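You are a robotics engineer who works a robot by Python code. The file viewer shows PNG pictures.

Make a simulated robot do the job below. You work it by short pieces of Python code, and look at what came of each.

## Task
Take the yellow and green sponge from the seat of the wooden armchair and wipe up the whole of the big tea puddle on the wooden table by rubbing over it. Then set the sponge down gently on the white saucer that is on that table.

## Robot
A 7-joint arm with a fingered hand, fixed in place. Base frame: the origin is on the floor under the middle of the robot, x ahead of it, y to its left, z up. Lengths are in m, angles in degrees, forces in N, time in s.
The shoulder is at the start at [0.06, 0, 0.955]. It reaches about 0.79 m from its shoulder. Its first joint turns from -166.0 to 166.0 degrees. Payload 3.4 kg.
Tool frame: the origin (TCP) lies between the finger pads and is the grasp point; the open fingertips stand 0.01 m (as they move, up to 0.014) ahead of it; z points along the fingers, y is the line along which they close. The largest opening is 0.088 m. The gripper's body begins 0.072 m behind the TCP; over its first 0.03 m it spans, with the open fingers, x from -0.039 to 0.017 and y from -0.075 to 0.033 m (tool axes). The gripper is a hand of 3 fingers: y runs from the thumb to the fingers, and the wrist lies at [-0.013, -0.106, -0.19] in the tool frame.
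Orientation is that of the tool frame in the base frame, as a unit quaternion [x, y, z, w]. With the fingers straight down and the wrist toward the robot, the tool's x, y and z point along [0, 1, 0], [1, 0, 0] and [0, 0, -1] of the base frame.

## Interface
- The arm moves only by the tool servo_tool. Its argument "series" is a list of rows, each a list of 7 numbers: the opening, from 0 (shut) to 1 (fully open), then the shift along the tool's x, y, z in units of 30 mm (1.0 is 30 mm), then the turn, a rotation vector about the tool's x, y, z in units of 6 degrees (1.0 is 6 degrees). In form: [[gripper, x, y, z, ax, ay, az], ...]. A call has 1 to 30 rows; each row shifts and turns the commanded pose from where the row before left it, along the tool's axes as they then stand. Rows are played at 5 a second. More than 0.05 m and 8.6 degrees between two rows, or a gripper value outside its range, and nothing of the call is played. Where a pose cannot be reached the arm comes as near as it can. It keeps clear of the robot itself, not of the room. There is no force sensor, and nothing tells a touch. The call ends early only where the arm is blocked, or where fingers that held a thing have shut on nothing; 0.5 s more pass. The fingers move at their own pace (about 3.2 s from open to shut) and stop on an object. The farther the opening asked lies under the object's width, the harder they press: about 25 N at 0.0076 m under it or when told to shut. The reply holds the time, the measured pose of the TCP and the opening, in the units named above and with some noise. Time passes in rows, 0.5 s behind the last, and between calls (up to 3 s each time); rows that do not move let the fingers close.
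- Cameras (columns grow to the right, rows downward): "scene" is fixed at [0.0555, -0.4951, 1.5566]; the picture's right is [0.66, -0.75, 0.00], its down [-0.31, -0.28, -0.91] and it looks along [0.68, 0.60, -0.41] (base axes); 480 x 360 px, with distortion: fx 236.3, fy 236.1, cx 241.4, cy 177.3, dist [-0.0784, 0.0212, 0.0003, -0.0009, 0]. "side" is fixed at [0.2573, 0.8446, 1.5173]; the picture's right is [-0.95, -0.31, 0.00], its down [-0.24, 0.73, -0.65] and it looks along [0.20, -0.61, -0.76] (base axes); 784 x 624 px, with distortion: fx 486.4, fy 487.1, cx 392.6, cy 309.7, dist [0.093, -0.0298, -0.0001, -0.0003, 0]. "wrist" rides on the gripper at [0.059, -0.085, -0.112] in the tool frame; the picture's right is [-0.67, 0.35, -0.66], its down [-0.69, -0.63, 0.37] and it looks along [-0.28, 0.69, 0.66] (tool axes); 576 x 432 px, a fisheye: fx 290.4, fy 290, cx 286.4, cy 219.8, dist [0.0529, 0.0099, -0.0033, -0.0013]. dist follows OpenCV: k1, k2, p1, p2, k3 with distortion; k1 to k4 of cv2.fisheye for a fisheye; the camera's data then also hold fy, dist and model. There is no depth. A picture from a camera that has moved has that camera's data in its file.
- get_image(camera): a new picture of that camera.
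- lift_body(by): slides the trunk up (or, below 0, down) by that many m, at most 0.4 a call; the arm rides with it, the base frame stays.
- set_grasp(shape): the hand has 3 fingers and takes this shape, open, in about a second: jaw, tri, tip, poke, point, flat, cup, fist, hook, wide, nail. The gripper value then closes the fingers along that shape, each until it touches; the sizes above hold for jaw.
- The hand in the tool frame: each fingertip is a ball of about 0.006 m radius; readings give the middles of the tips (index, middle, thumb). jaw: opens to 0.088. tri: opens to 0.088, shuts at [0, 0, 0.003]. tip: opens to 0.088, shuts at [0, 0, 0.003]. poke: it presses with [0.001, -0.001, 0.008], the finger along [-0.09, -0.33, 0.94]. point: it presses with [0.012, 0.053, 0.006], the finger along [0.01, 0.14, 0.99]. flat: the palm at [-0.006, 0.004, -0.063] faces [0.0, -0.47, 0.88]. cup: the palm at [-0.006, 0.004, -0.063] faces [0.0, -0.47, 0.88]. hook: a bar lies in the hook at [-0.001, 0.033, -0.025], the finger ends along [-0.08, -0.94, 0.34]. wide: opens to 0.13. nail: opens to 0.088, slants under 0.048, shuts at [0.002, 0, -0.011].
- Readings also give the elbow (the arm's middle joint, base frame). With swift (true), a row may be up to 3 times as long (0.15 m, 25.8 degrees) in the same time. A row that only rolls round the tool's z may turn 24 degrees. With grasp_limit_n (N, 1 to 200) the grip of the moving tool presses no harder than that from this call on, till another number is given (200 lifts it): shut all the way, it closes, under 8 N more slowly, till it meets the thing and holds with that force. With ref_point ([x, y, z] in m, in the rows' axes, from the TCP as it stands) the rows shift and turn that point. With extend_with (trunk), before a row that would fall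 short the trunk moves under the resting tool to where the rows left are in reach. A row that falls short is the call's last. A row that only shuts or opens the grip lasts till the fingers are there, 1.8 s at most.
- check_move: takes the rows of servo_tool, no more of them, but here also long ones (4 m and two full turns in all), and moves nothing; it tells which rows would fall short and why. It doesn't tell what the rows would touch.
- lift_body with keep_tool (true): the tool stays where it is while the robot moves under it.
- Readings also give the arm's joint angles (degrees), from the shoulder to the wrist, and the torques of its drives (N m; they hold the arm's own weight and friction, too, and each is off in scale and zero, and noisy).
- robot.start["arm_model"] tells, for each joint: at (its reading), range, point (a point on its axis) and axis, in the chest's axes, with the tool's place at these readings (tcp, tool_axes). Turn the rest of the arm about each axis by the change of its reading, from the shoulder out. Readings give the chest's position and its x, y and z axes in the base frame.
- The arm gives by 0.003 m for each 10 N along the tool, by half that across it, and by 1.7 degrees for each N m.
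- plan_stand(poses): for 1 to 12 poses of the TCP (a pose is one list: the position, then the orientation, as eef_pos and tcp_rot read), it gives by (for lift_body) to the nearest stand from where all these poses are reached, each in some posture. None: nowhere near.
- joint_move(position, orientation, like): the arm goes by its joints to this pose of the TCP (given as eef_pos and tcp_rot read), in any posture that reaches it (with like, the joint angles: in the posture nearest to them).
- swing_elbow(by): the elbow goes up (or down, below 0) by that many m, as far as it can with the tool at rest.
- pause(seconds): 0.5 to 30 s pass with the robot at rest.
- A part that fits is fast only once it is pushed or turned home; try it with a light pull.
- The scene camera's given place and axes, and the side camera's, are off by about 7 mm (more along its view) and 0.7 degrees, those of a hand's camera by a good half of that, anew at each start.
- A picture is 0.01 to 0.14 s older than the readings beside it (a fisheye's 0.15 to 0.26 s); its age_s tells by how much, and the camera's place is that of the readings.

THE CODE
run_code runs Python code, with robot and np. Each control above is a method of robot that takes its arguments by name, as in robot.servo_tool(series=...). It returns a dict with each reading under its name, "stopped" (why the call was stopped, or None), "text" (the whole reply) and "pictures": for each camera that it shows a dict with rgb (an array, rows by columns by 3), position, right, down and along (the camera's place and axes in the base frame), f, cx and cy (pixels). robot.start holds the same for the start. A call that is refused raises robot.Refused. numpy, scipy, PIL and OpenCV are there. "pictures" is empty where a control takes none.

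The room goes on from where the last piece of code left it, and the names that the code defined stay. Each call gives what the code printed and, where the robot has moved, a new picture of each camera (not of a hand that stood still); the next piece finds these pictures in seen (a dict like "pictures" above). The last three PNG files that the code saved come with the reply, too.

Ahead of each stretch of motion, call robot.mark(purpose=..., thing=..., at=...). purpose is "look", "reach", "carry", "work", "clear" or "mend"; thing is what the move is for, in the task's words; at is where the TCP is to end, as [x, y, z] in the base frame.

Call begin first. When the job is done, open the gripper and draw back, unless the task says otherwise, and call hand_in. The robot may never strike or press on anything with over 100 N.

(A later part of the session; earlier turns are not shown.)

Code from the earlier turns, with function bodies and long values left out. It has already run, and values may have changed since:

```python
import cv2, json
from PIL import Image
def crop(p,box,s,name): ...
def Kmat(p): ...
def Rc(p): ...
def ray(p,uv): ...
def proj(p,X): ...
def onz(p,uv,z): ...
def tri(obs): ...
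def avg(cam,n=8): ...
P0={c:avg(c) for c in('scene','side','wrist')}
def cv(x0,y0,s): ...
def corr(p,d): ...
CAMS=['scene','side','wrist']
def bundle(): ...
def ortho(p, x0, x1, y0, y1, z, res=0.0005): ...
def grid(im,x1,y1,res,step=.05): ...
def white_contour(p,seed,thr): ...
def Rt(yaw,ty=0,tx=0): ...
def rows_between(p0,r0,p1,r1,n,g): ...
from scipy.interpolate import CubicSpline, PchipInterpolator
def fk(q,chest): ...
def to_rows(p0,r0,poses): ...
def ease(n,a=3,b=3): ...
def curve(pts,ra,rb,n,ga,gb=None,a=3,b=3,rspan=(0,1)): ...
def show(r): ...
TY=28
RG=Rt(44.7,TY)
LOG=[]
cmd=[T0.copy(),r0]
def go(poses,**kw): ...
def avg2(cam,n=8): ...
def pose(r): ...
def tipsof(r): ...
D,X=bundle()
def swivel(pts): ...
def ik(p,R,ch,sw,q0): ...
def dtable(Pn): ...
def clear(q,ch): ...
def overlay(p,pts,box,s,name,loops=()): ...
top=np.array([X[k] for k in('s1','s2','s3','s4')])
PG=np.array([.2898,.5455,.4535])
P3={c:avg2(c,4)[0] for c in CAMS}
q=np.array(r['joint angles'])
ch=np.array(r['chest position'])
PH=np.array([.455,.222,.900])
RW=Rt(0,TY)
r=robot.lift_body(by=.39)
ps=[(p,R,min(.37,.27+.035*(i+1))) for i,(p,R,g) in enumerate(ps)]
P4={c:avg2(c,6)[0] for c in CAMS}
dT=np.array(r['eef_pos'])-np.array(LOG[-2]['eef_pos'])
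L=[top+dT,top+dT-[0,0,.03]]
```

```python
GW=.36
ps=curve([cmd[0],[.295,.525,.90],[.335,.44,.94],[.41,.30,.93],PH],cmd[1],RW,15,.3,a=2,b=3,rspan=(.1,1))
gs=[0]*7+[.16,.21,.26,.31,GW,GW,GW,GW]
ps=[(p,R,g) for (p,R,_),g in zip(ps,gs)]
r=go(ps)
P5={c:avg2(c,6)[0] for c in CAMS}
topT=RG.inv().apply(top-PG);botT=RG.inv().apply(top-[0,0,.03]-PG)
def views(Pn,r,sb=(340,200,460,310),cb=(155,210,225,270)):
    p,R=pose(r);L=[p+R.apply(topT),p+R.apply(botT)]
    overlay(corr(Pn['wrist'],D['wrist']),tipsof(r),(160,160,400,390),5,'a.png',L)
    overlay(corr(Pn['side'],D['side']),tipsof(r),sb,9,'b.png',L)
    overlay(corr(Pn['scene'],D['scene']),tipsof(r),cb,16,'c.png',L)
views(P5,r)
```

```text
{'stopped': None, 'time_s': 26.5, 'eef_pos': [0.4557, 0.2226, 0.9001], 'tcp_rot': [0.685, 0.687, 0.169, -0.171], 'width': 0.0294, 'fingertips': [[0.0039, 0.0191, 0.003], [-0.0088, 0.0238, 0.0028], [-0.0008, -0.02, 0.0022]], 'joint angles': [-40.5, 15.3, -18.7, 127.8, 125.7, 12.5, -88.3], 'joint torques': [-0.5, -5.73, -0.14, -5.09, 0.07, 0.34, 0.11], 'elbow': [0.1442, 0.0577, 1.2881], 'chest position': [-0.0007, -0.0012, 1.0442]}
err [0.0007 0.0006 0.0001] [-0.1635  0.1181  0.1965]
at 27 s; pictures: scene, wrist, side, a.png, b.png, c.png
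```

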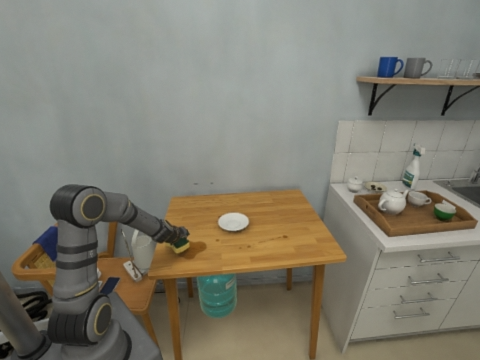

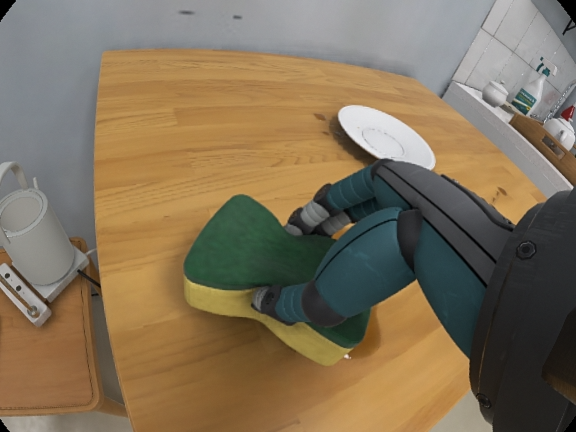

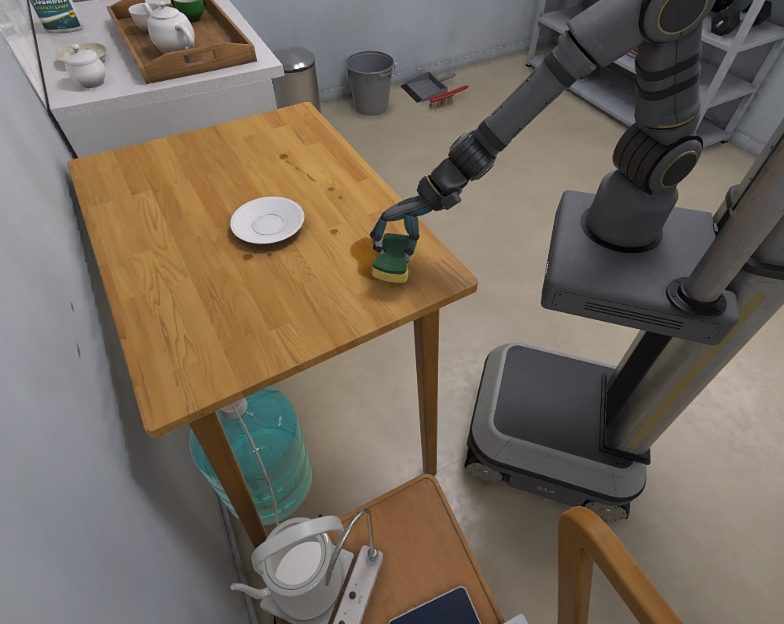

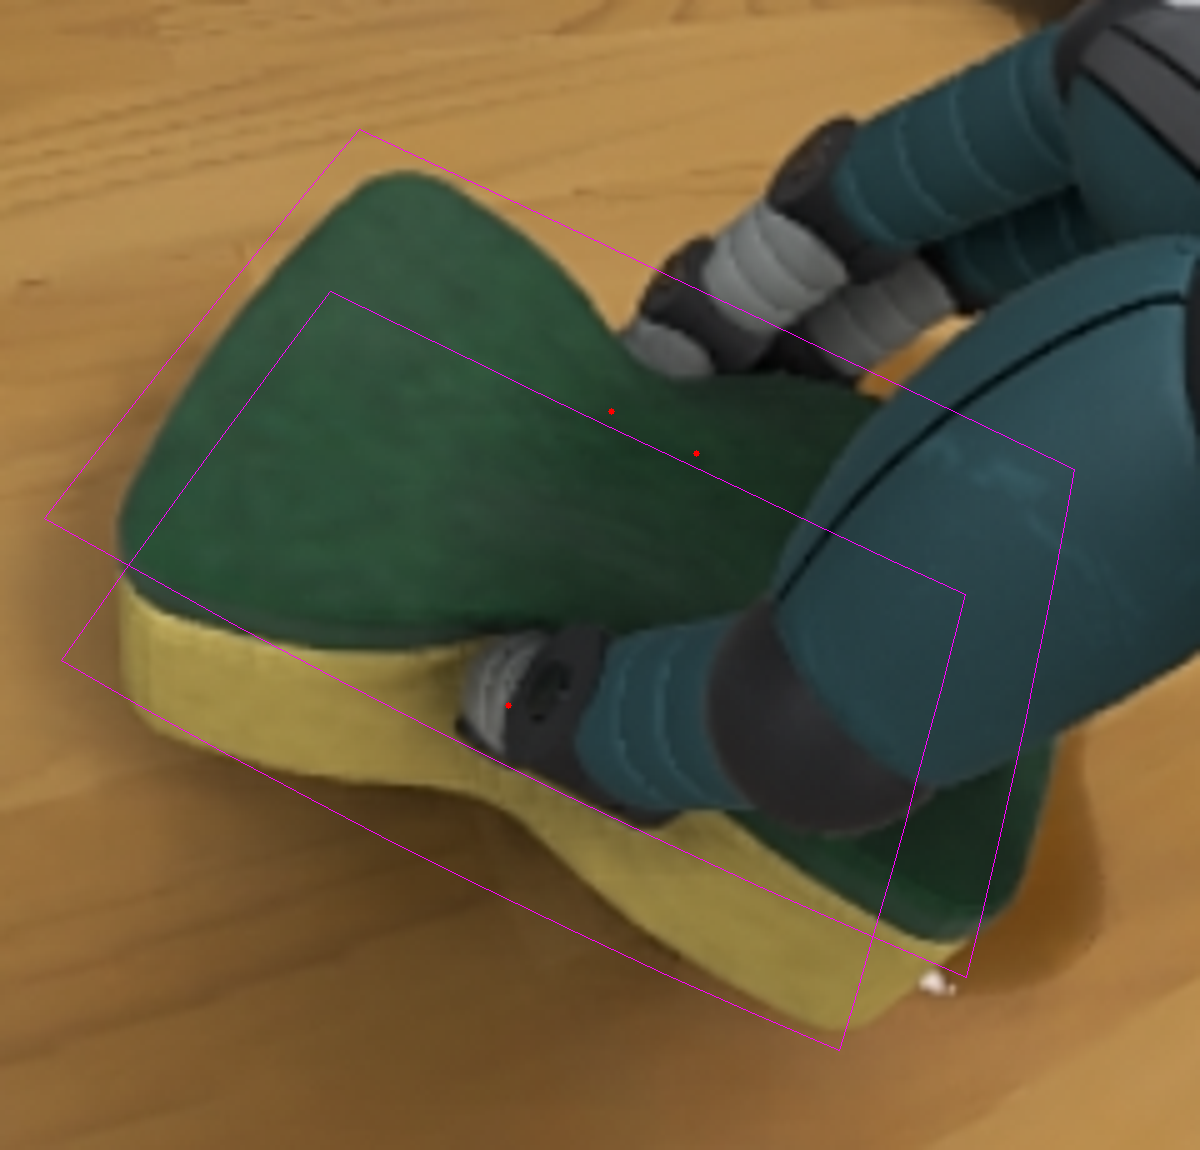

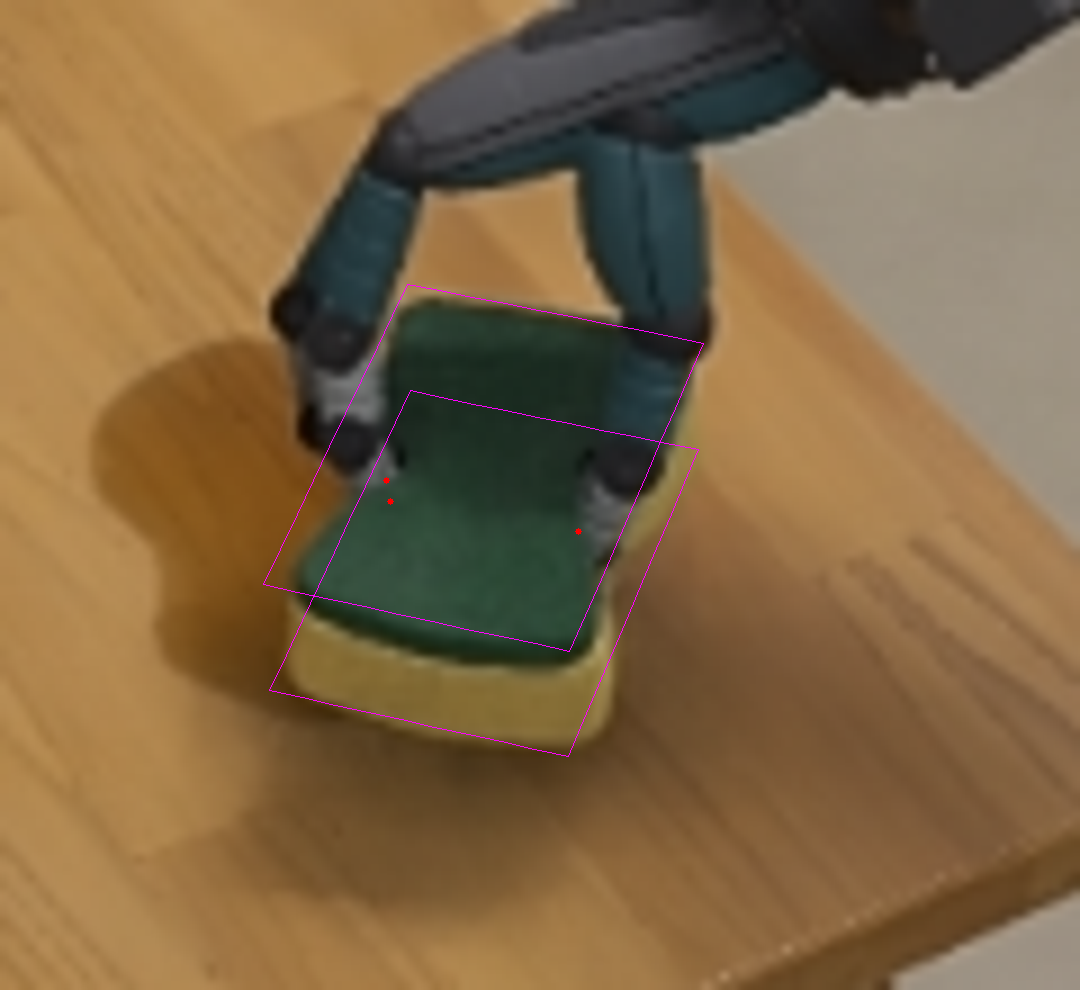

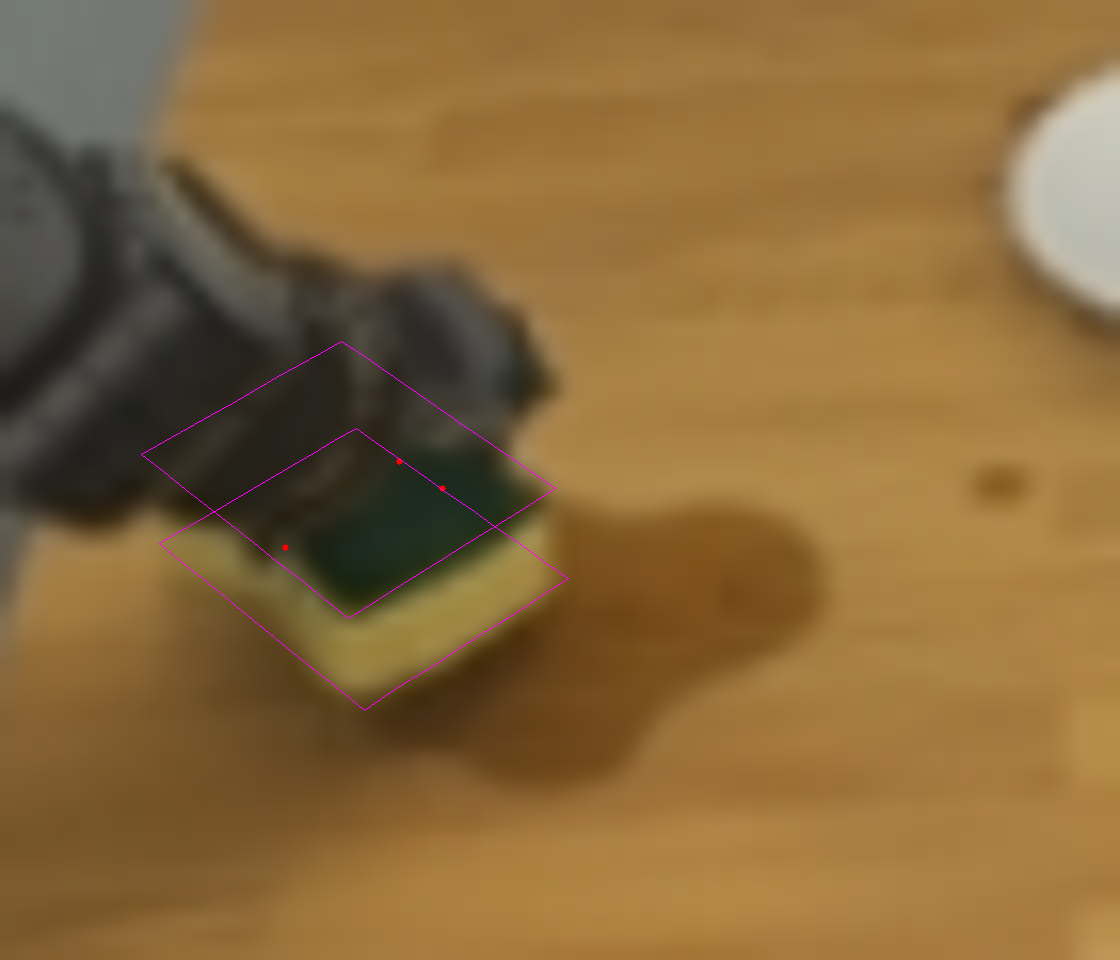

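```python
C={c:corr(P0[c],D[c]) for c in CAMS};C5={c:corr(P5[c],D[c]) for c in CAMS}
def hp(im):
    g=cv2.cvtColor(im,cv2.COLOR_RGB2GRAY).astype(np.float32);return cv2.GaussianBlur(g,(0,0),1.5)-cv2.GaussianBlur(g,(0,0),10)
for name,box in(('a',(.47,.56,.31,.36)),('b',(.58,.68,.28,.38)),('c',(.68,.78,.255,.33)),('d',(.35,.40,.17,.24)),('e',(.55,.65,.38,.46))):
    for ref in('side','wrist'):
        out=[]
        for z in(.849,.8515,.854):
            A=hp(ortho(C5['wrist'],*box,z,.001));B=hp(ortho(C[ref],box[0]-.01,box[1]+.01,box[2]-.01,box[3]+.01,z,.001))
            m=cv2.resize(cv2.matchTemplate(B,A,cv2.TM_CCOEFF_NORMED),None,fx=5,fy=5,interpolation=cv2.INTER_CUBIC);i=np.unravel_index(m.argmax(),m.shape)
            out.append((z,round(float(m.max()),2),round(float((i[0]-2)/5-10),1),round(float((i[1]-2)/5-10),1)))
        print(name,ref,out)
Image.fromarray(np.hstack([grid(ortho(p,.30,.85,.1,.45,.8515),.85,.45,.0005) for p in(C['side'],C5['wrist'])])).save('a.png')
```

```text
a side [(0.849, 0.96, 3.2, 0.6), (0.8515, 0.96, 1.6, -2.6), (0.854, 0.94, 0.6, -6.2)]
a wrist [(0.849, 0.11, -10.4, 6.4), (0.8515, 0.11, -10.4, 6.6), (0.854, 0.1, -10.4, 6.6)]
b side [(0.849, 0.96, 3.6, 0.6), (0.8515, 0.96, 1.4, -2.6), (0.854, 0.95, -0.4, -6.4)]
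b wrist [(0.849, 0.97, 2.6, -2.4), (0.8515, 0.97, 0.4, -1.6), (0.854, 0.96, -1.4, -1.4)]
c side [(0.849, 0.92, 4.4, 0.6), (0.8515, 0.89, 1.2, -2.6), (0.854, 0.88, -2.4, -5.6)]
c wrist [(0.849, 0.74, 2.6, -1.6), (0.8515, 0.74, 0.2, -1.4), (0.854, 0.75, -2.6, -1.4)]
d side [(0.849, 0.15, -10.4, -10.4), (0.8515, 0.14, -10.4, -10.4), (0.854, 0.12, -9.2, -10.4)]
d wrist [(0.849, 0.22, -10.4, 10.4), (0.8515, 0.22, -10.4, 10.4), (0.854, 0.23, -10.4, 10.4)]
e side [(0.849, 0.96, 3.2, 1.4), (0.8515, 0.97, 0.6, -2.4), (0.854, 0.96, -1.6, -6.6)]
e wrist [(0.849, 0.12, -10.4, 8.4), (0.8515, 0.12, 0.6, -2.4), (0.854, 0.13, -1.6, -2.4)]
at 27 s; pictures: a.png
```

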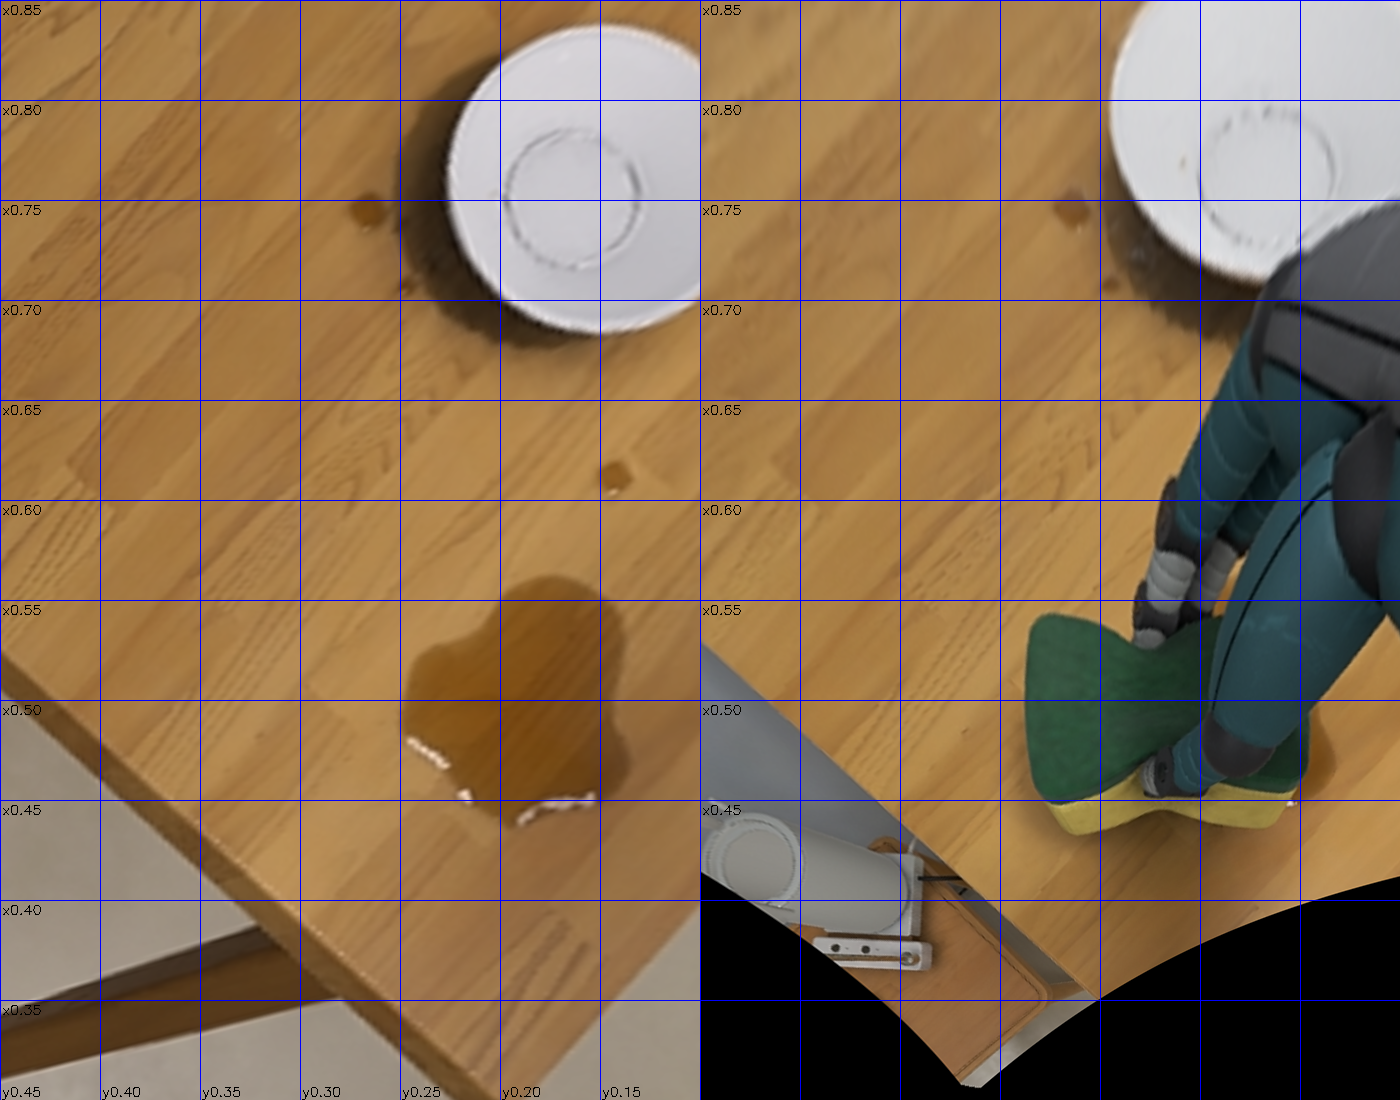

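```python
ZW=.868
def stroke(pts,step,z,R=None,g=None,a=1,b=1):
    pts=np.array(pts,float);d=np.r_[0,np.cumsum(np.linalg.norm(np.diff(pts,axis=0),axis=1))]
    sp=PchipInterpolator(d/d[-1],pts);n=int(np.ceil(d[-1]/step))+1
    return [(np.r_[sp(min(s,1)),z],RW if R is None else R,GW if g is None else g) for s in ease(n,a,b)]
ps=[(np.array([.452,.222,.888]),RW,GW),(np.array([.450,.222,.878]),RW,GW),(np.array([.450,.222,.8715]),RW,GW),(np.array([.451,.222,ZW]),RW,GW)]
ps+=stroke([[.451,.222],[.50,.222],[.54,.215],[.56,.195]],.011,ZW)
chk=robot.check_move(series=to_rows(cmd[0],cmd[1],ps))['text'];print(chk)
if chk.startswith('every'):
    robot.mark(purpose='work',thing='big tea puddle',at=[.56,.195,ZW])
    r=go(ps)
    P6={c:avg2(c,4)[0] for c in CAMS};views(P6,r,(310,190,430,300),(165,205,235,265))
```

```text
every row is in reach
fingertips at the last pose, as now bent (base frame): [[0.581, 0.201, 0.866], [0.585, 0.188, 0.86], [0.537, 0.196, 0.865]]
{'stopped': None, 'time_s': 30.5, 'eef_pos': [0.5607, 0.1955, 0.8689], 'tcp_rot': [0.686, 0.687, 0.169, -0.171], 'width': 0.0334, 'fingertips': [[0.0064, 0.0197, 0.0037], [-0.0088, 0.0238, 0.0028], [0.0011, -0.0261, 0.0035]], 'joint angles': [-24.7, 35.1, -13.4, 104.0, 99.7, 18.7, -66.5], 'joint torques': [0.37, -6.86, -1.38, -4.34, 0.1, -0.37, -0.07], 'elbow': [0.2247, 0.0674, 1.2373], 'chest position': [-0.0007, -0.0011, 1.0442]}
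err [0.0007 0.0005 0.0009] [-0.1829  0.1376  0.1178]
at 30 s; pictures: scene, wrist, side, a.png, b.png, c.png
```

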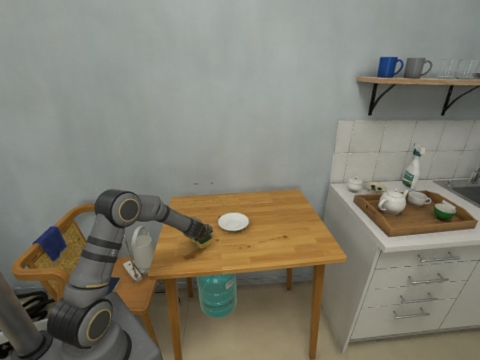

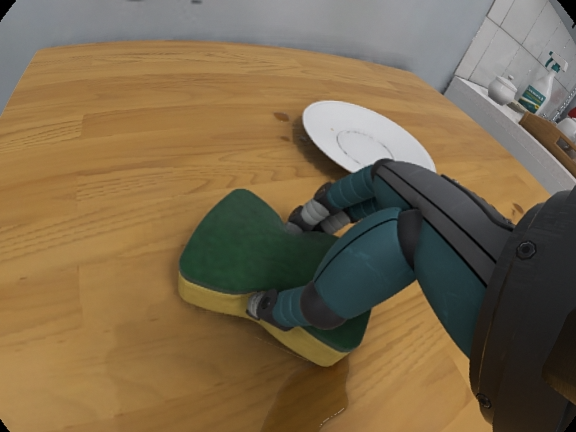

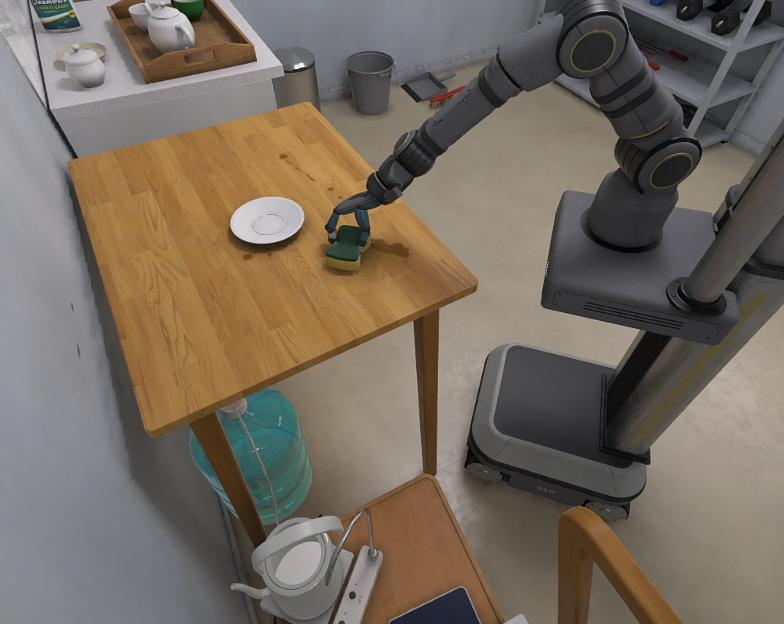

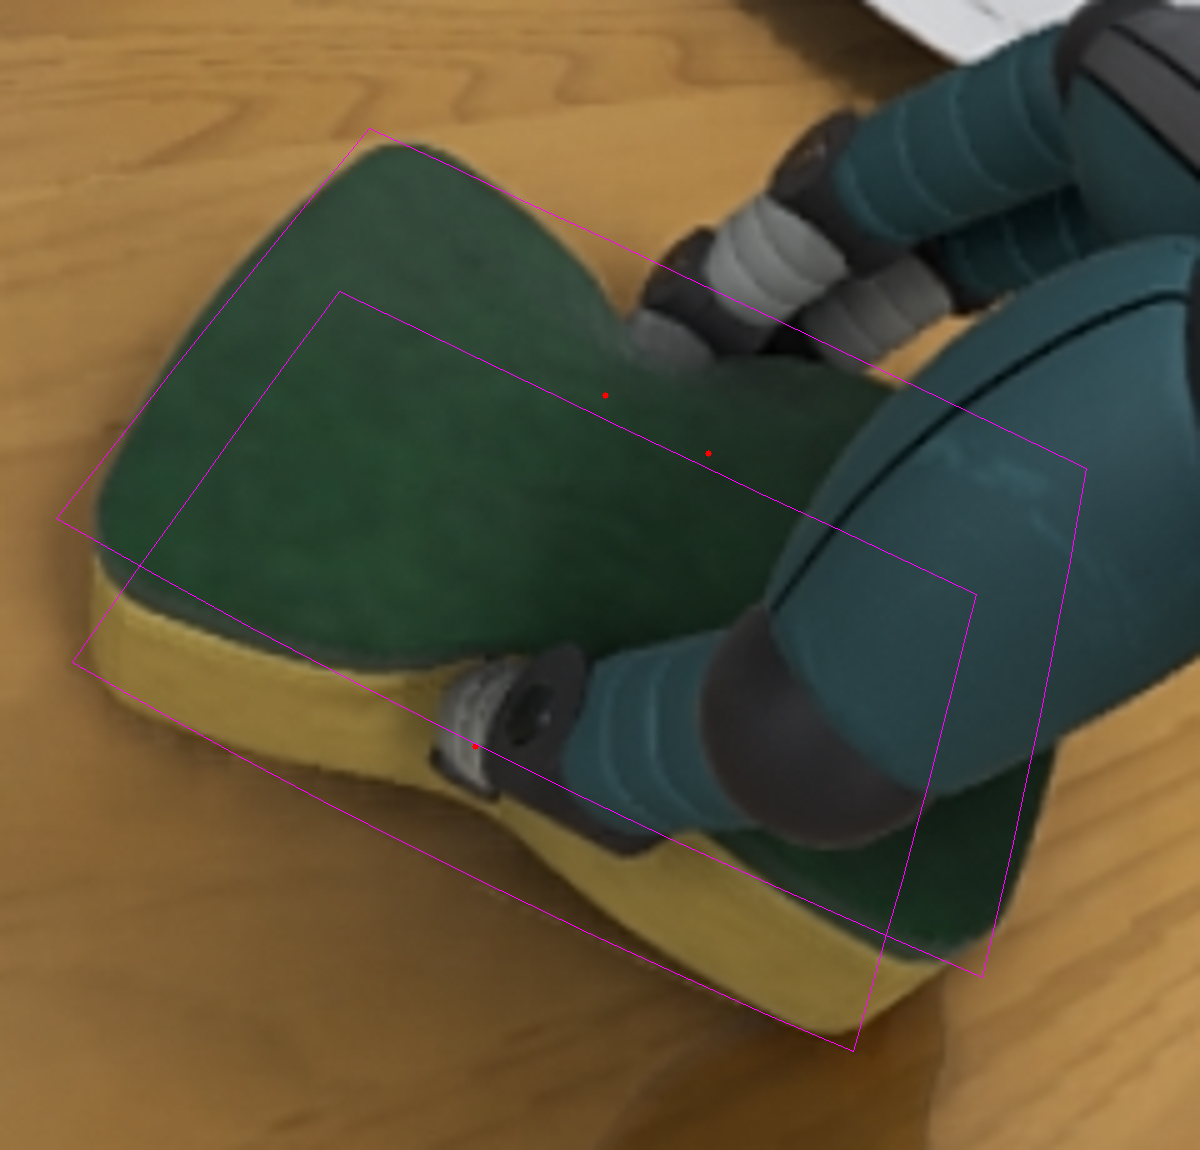

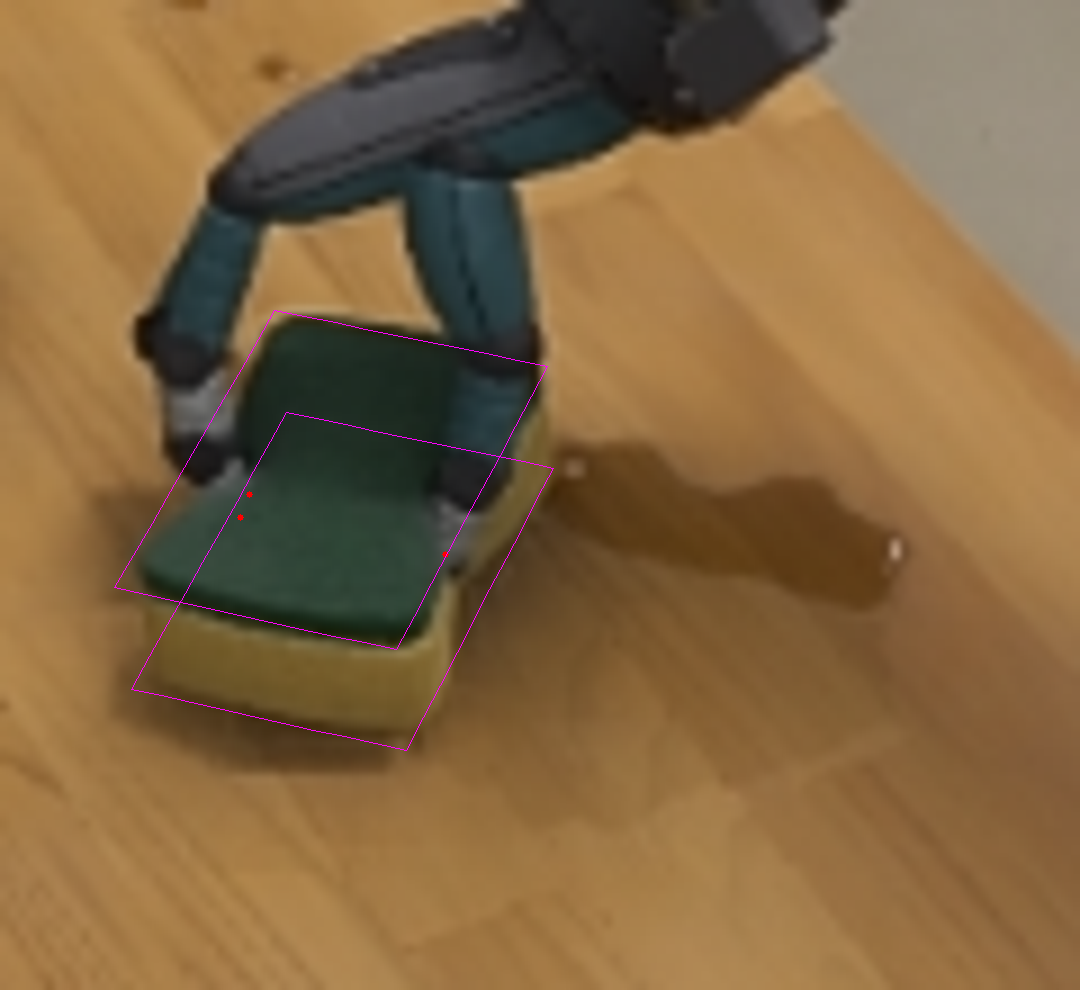

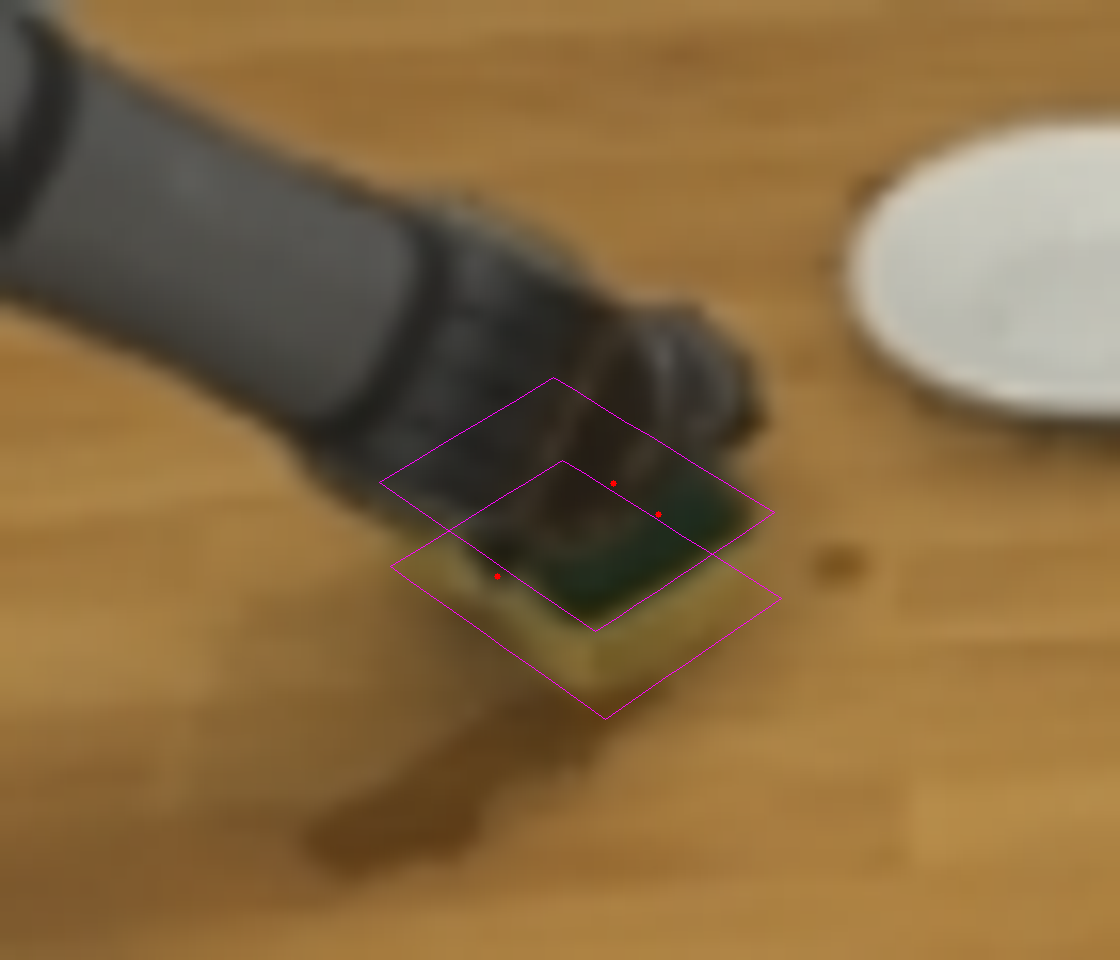

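```python
ps=stroke([[.56,.195],[.562,.175],[.545,.16],[.50,.157],[.465,.158],[.445,.168]],.011,ZW)
chk=robot.check_move(series=to_rows(cmd[0],cmd[1],ps))['text'];print(chk)
def cmpview(Pa,name):
    ims=[ortho(corr(p[c],D[c]),.38,.66,.07,.31,.8515) for c in('side','scene') for p in Pa]
    n=len(Pa)
    Image.fromarray(np.vstack([np.hstack(ims[:n]),np.hstack(ims[n:])])).save(name)
if chk.startswith('every'):
    robot.mark(purpose='work',thing='big tea puddle',at=[.445,.168,ZW])
    r=go(ps)
    P7={c:avg2(c,4)[0] for c in CAMS}
    cmpview([P0,P6,P7],'a.png')
```

```text
every row is in reach
fingertips at the last pose, as now bent (base frame): [[0.466, 0.174, 0.867], [0.47, 0.161, 0.861], [0.42, 0.17, 0.866]]
{'stopped': None, 'time_s': 34.1, 'eef_pos': [0.4467, 0.1656, 0.87], 'tcp_rot': [0.686, 0.687, 0.17, -0.171], 'width': 0.0326, 'fingertips': [[0.0041, 0.0212, 0.0041], [-0.009, 0.025, 0.0034], [-0.0004, -0.0253, 0.0038]], 'joint angles': [-32.0, 17.2, -19.4, 134.1, 130.1, 22.4, -100.2], 'joint torques': [-0.75, -4.51, 0.42, -2.46, -0.22, 0.25, 0.05], 'elbow': [0.1577, 0.0447, 1.284], 'chest position': [-0.0007, -0.0014, 1.0442]}
err [ 0.0017 -0.0024  0.002 ] [-0.1043  0.059   0.0982]
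at 34 s; pictures: scene, wrist, side, a.png
```

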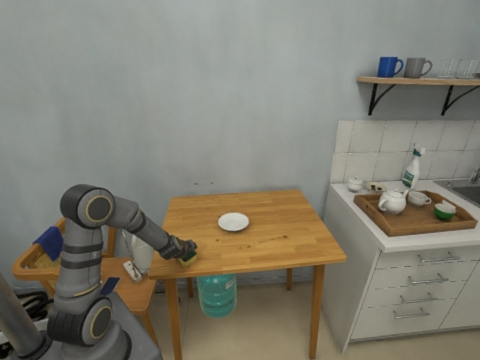

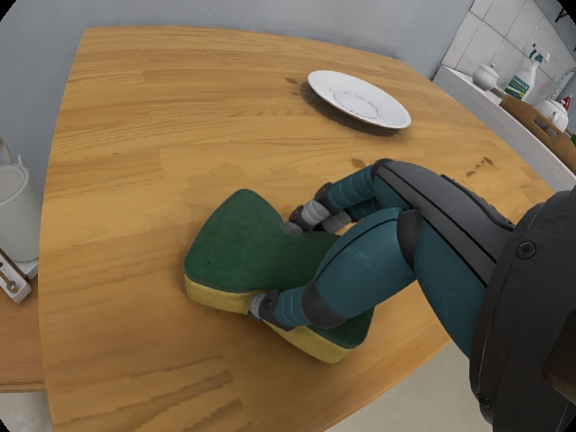

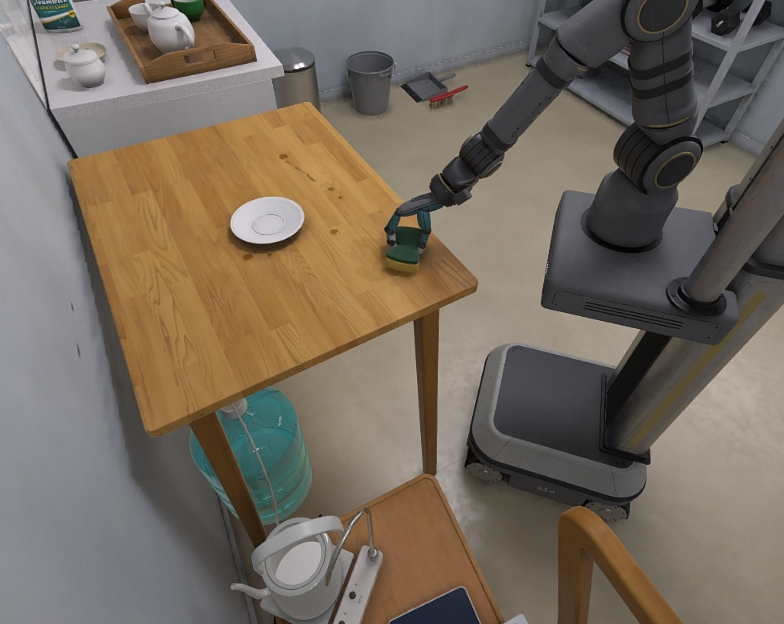

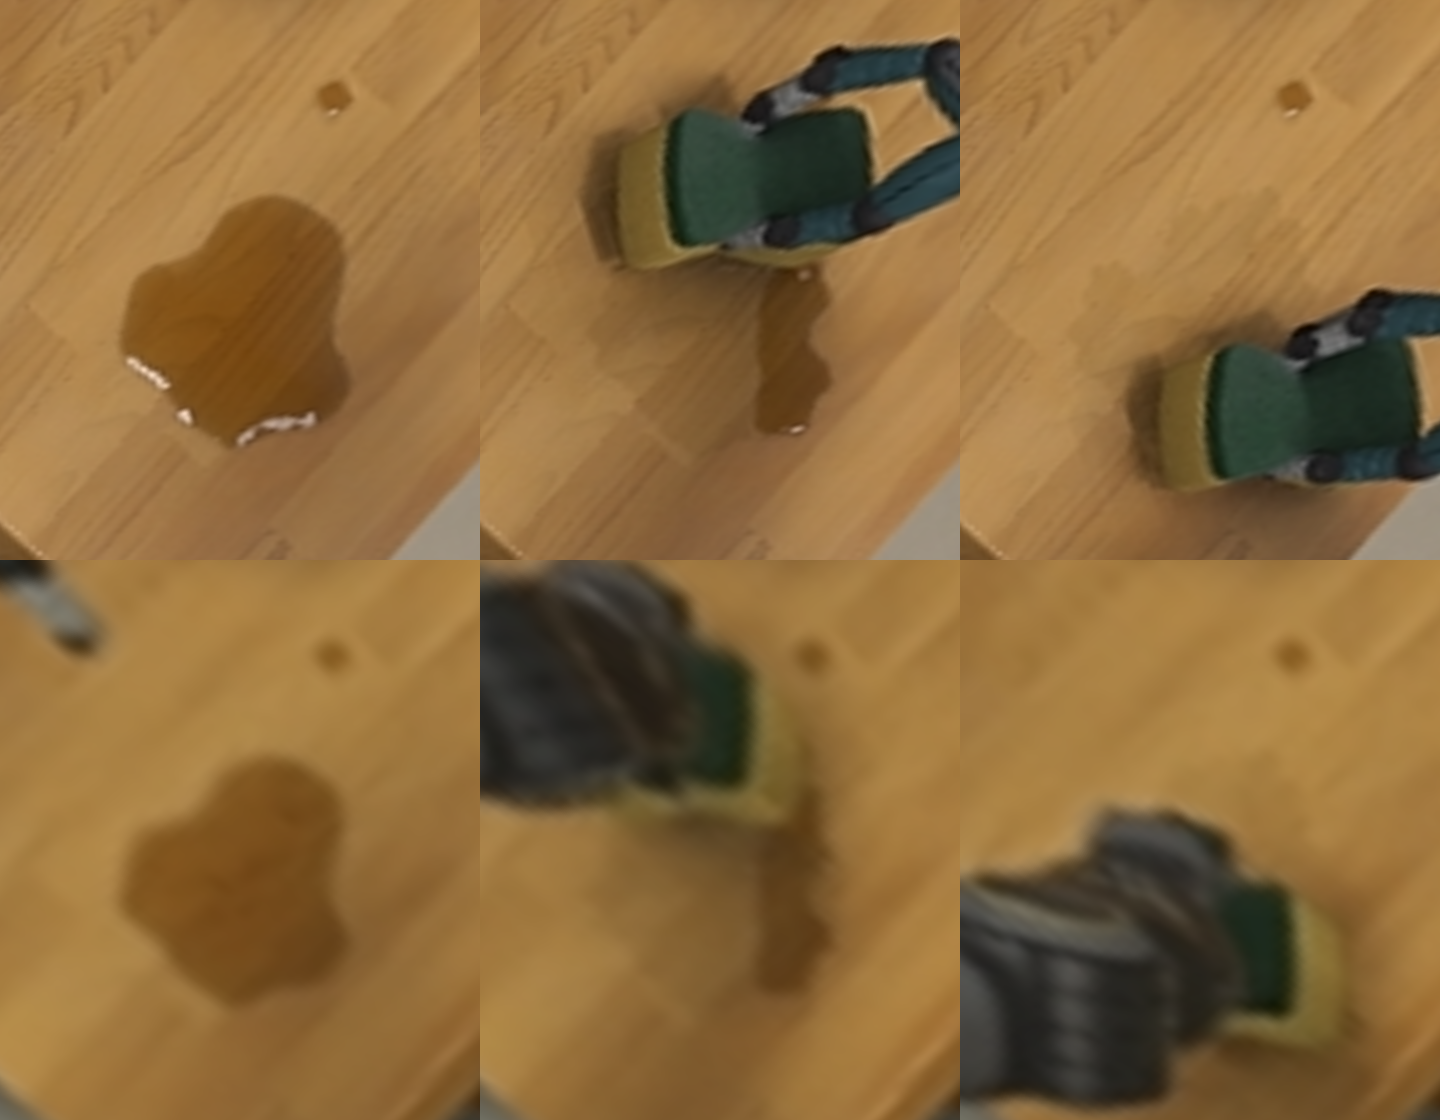

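```python
ps=stroke([[.445,.168],[.443,.19],[.46,.213],[.50,.218],[.535,.205],[.565,.18]],.011,ZW)
chk=robot.check_move(series=to_rows(cmd[0],cmd[1],ps))['text'];print(chk)
def enh(Pa,name,c='side'):
    ims=[]
    for p in Pa:
        o=ortho(corr(p[c],D[c]),.38,.66,.07,.31,.8515).astype(np.float32)
        g=o[...,2]/np.maximum(o[...,0],1);m=np.median(g[:200,:150])
        g2=o[...,1]/np.median(o[:200,:150,1])
        ims.append(np.vstack([np.clip(160+(g-m)*1500,0,255),np.clip(170+(g2-1)*500,0,255)]))
    Image.fromarray(np.hstack(ims).astype(np.uint8)).save(name)
if chk.startswith('every'):
    robot.mark(purpose='work',thing='big tea puddle',at=[.565,.18,ZW])
    r=go(ps)
    P8={c:avg2(c,8)[0] for c in CAMS}
    cmpview([P6,P7,P8],'a.png');enh([P6,P7,P8],'b.png')
```

```text
every row is in reach
fingertips at the last pose, as now bent (base frame): [[0.586, 0.185, 0.867], [0.591, 0.173, 0.86], [0.542, 0.181, 0.865]]
{'stopped': None, 'time_s': 38.2, 'eef_pos': [0.5652, 0.1806, 0.8701], 'tcp_rot': [0.685, 0.688, 0.169, -0.171], 'width': 0.0306, 'fingertips': [[0.0049, 0.0188, 0.0037], [-0.0098, 0.0235, 0.003], [0.0016, -0.0246, 0.0033]], 'joint angles': [-16.3, 34.5, -6.1, 103.8, 96.0, 17.1, -67.4], 'joint torques': [0.66, -6.6, -0.82, -4.8, 0.0, -0.27, -0.01], 'elbow': [0.2302, 0.0441, 1.2398], 'chest position': [-0.0008, -0.0011, 1.0442]}
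err [0.0002 0.0006 0.0021] [-0.1829  0.0984  0.275 ]
at 38 s; pictures: scene, wrist, side, a.png, b.png
```

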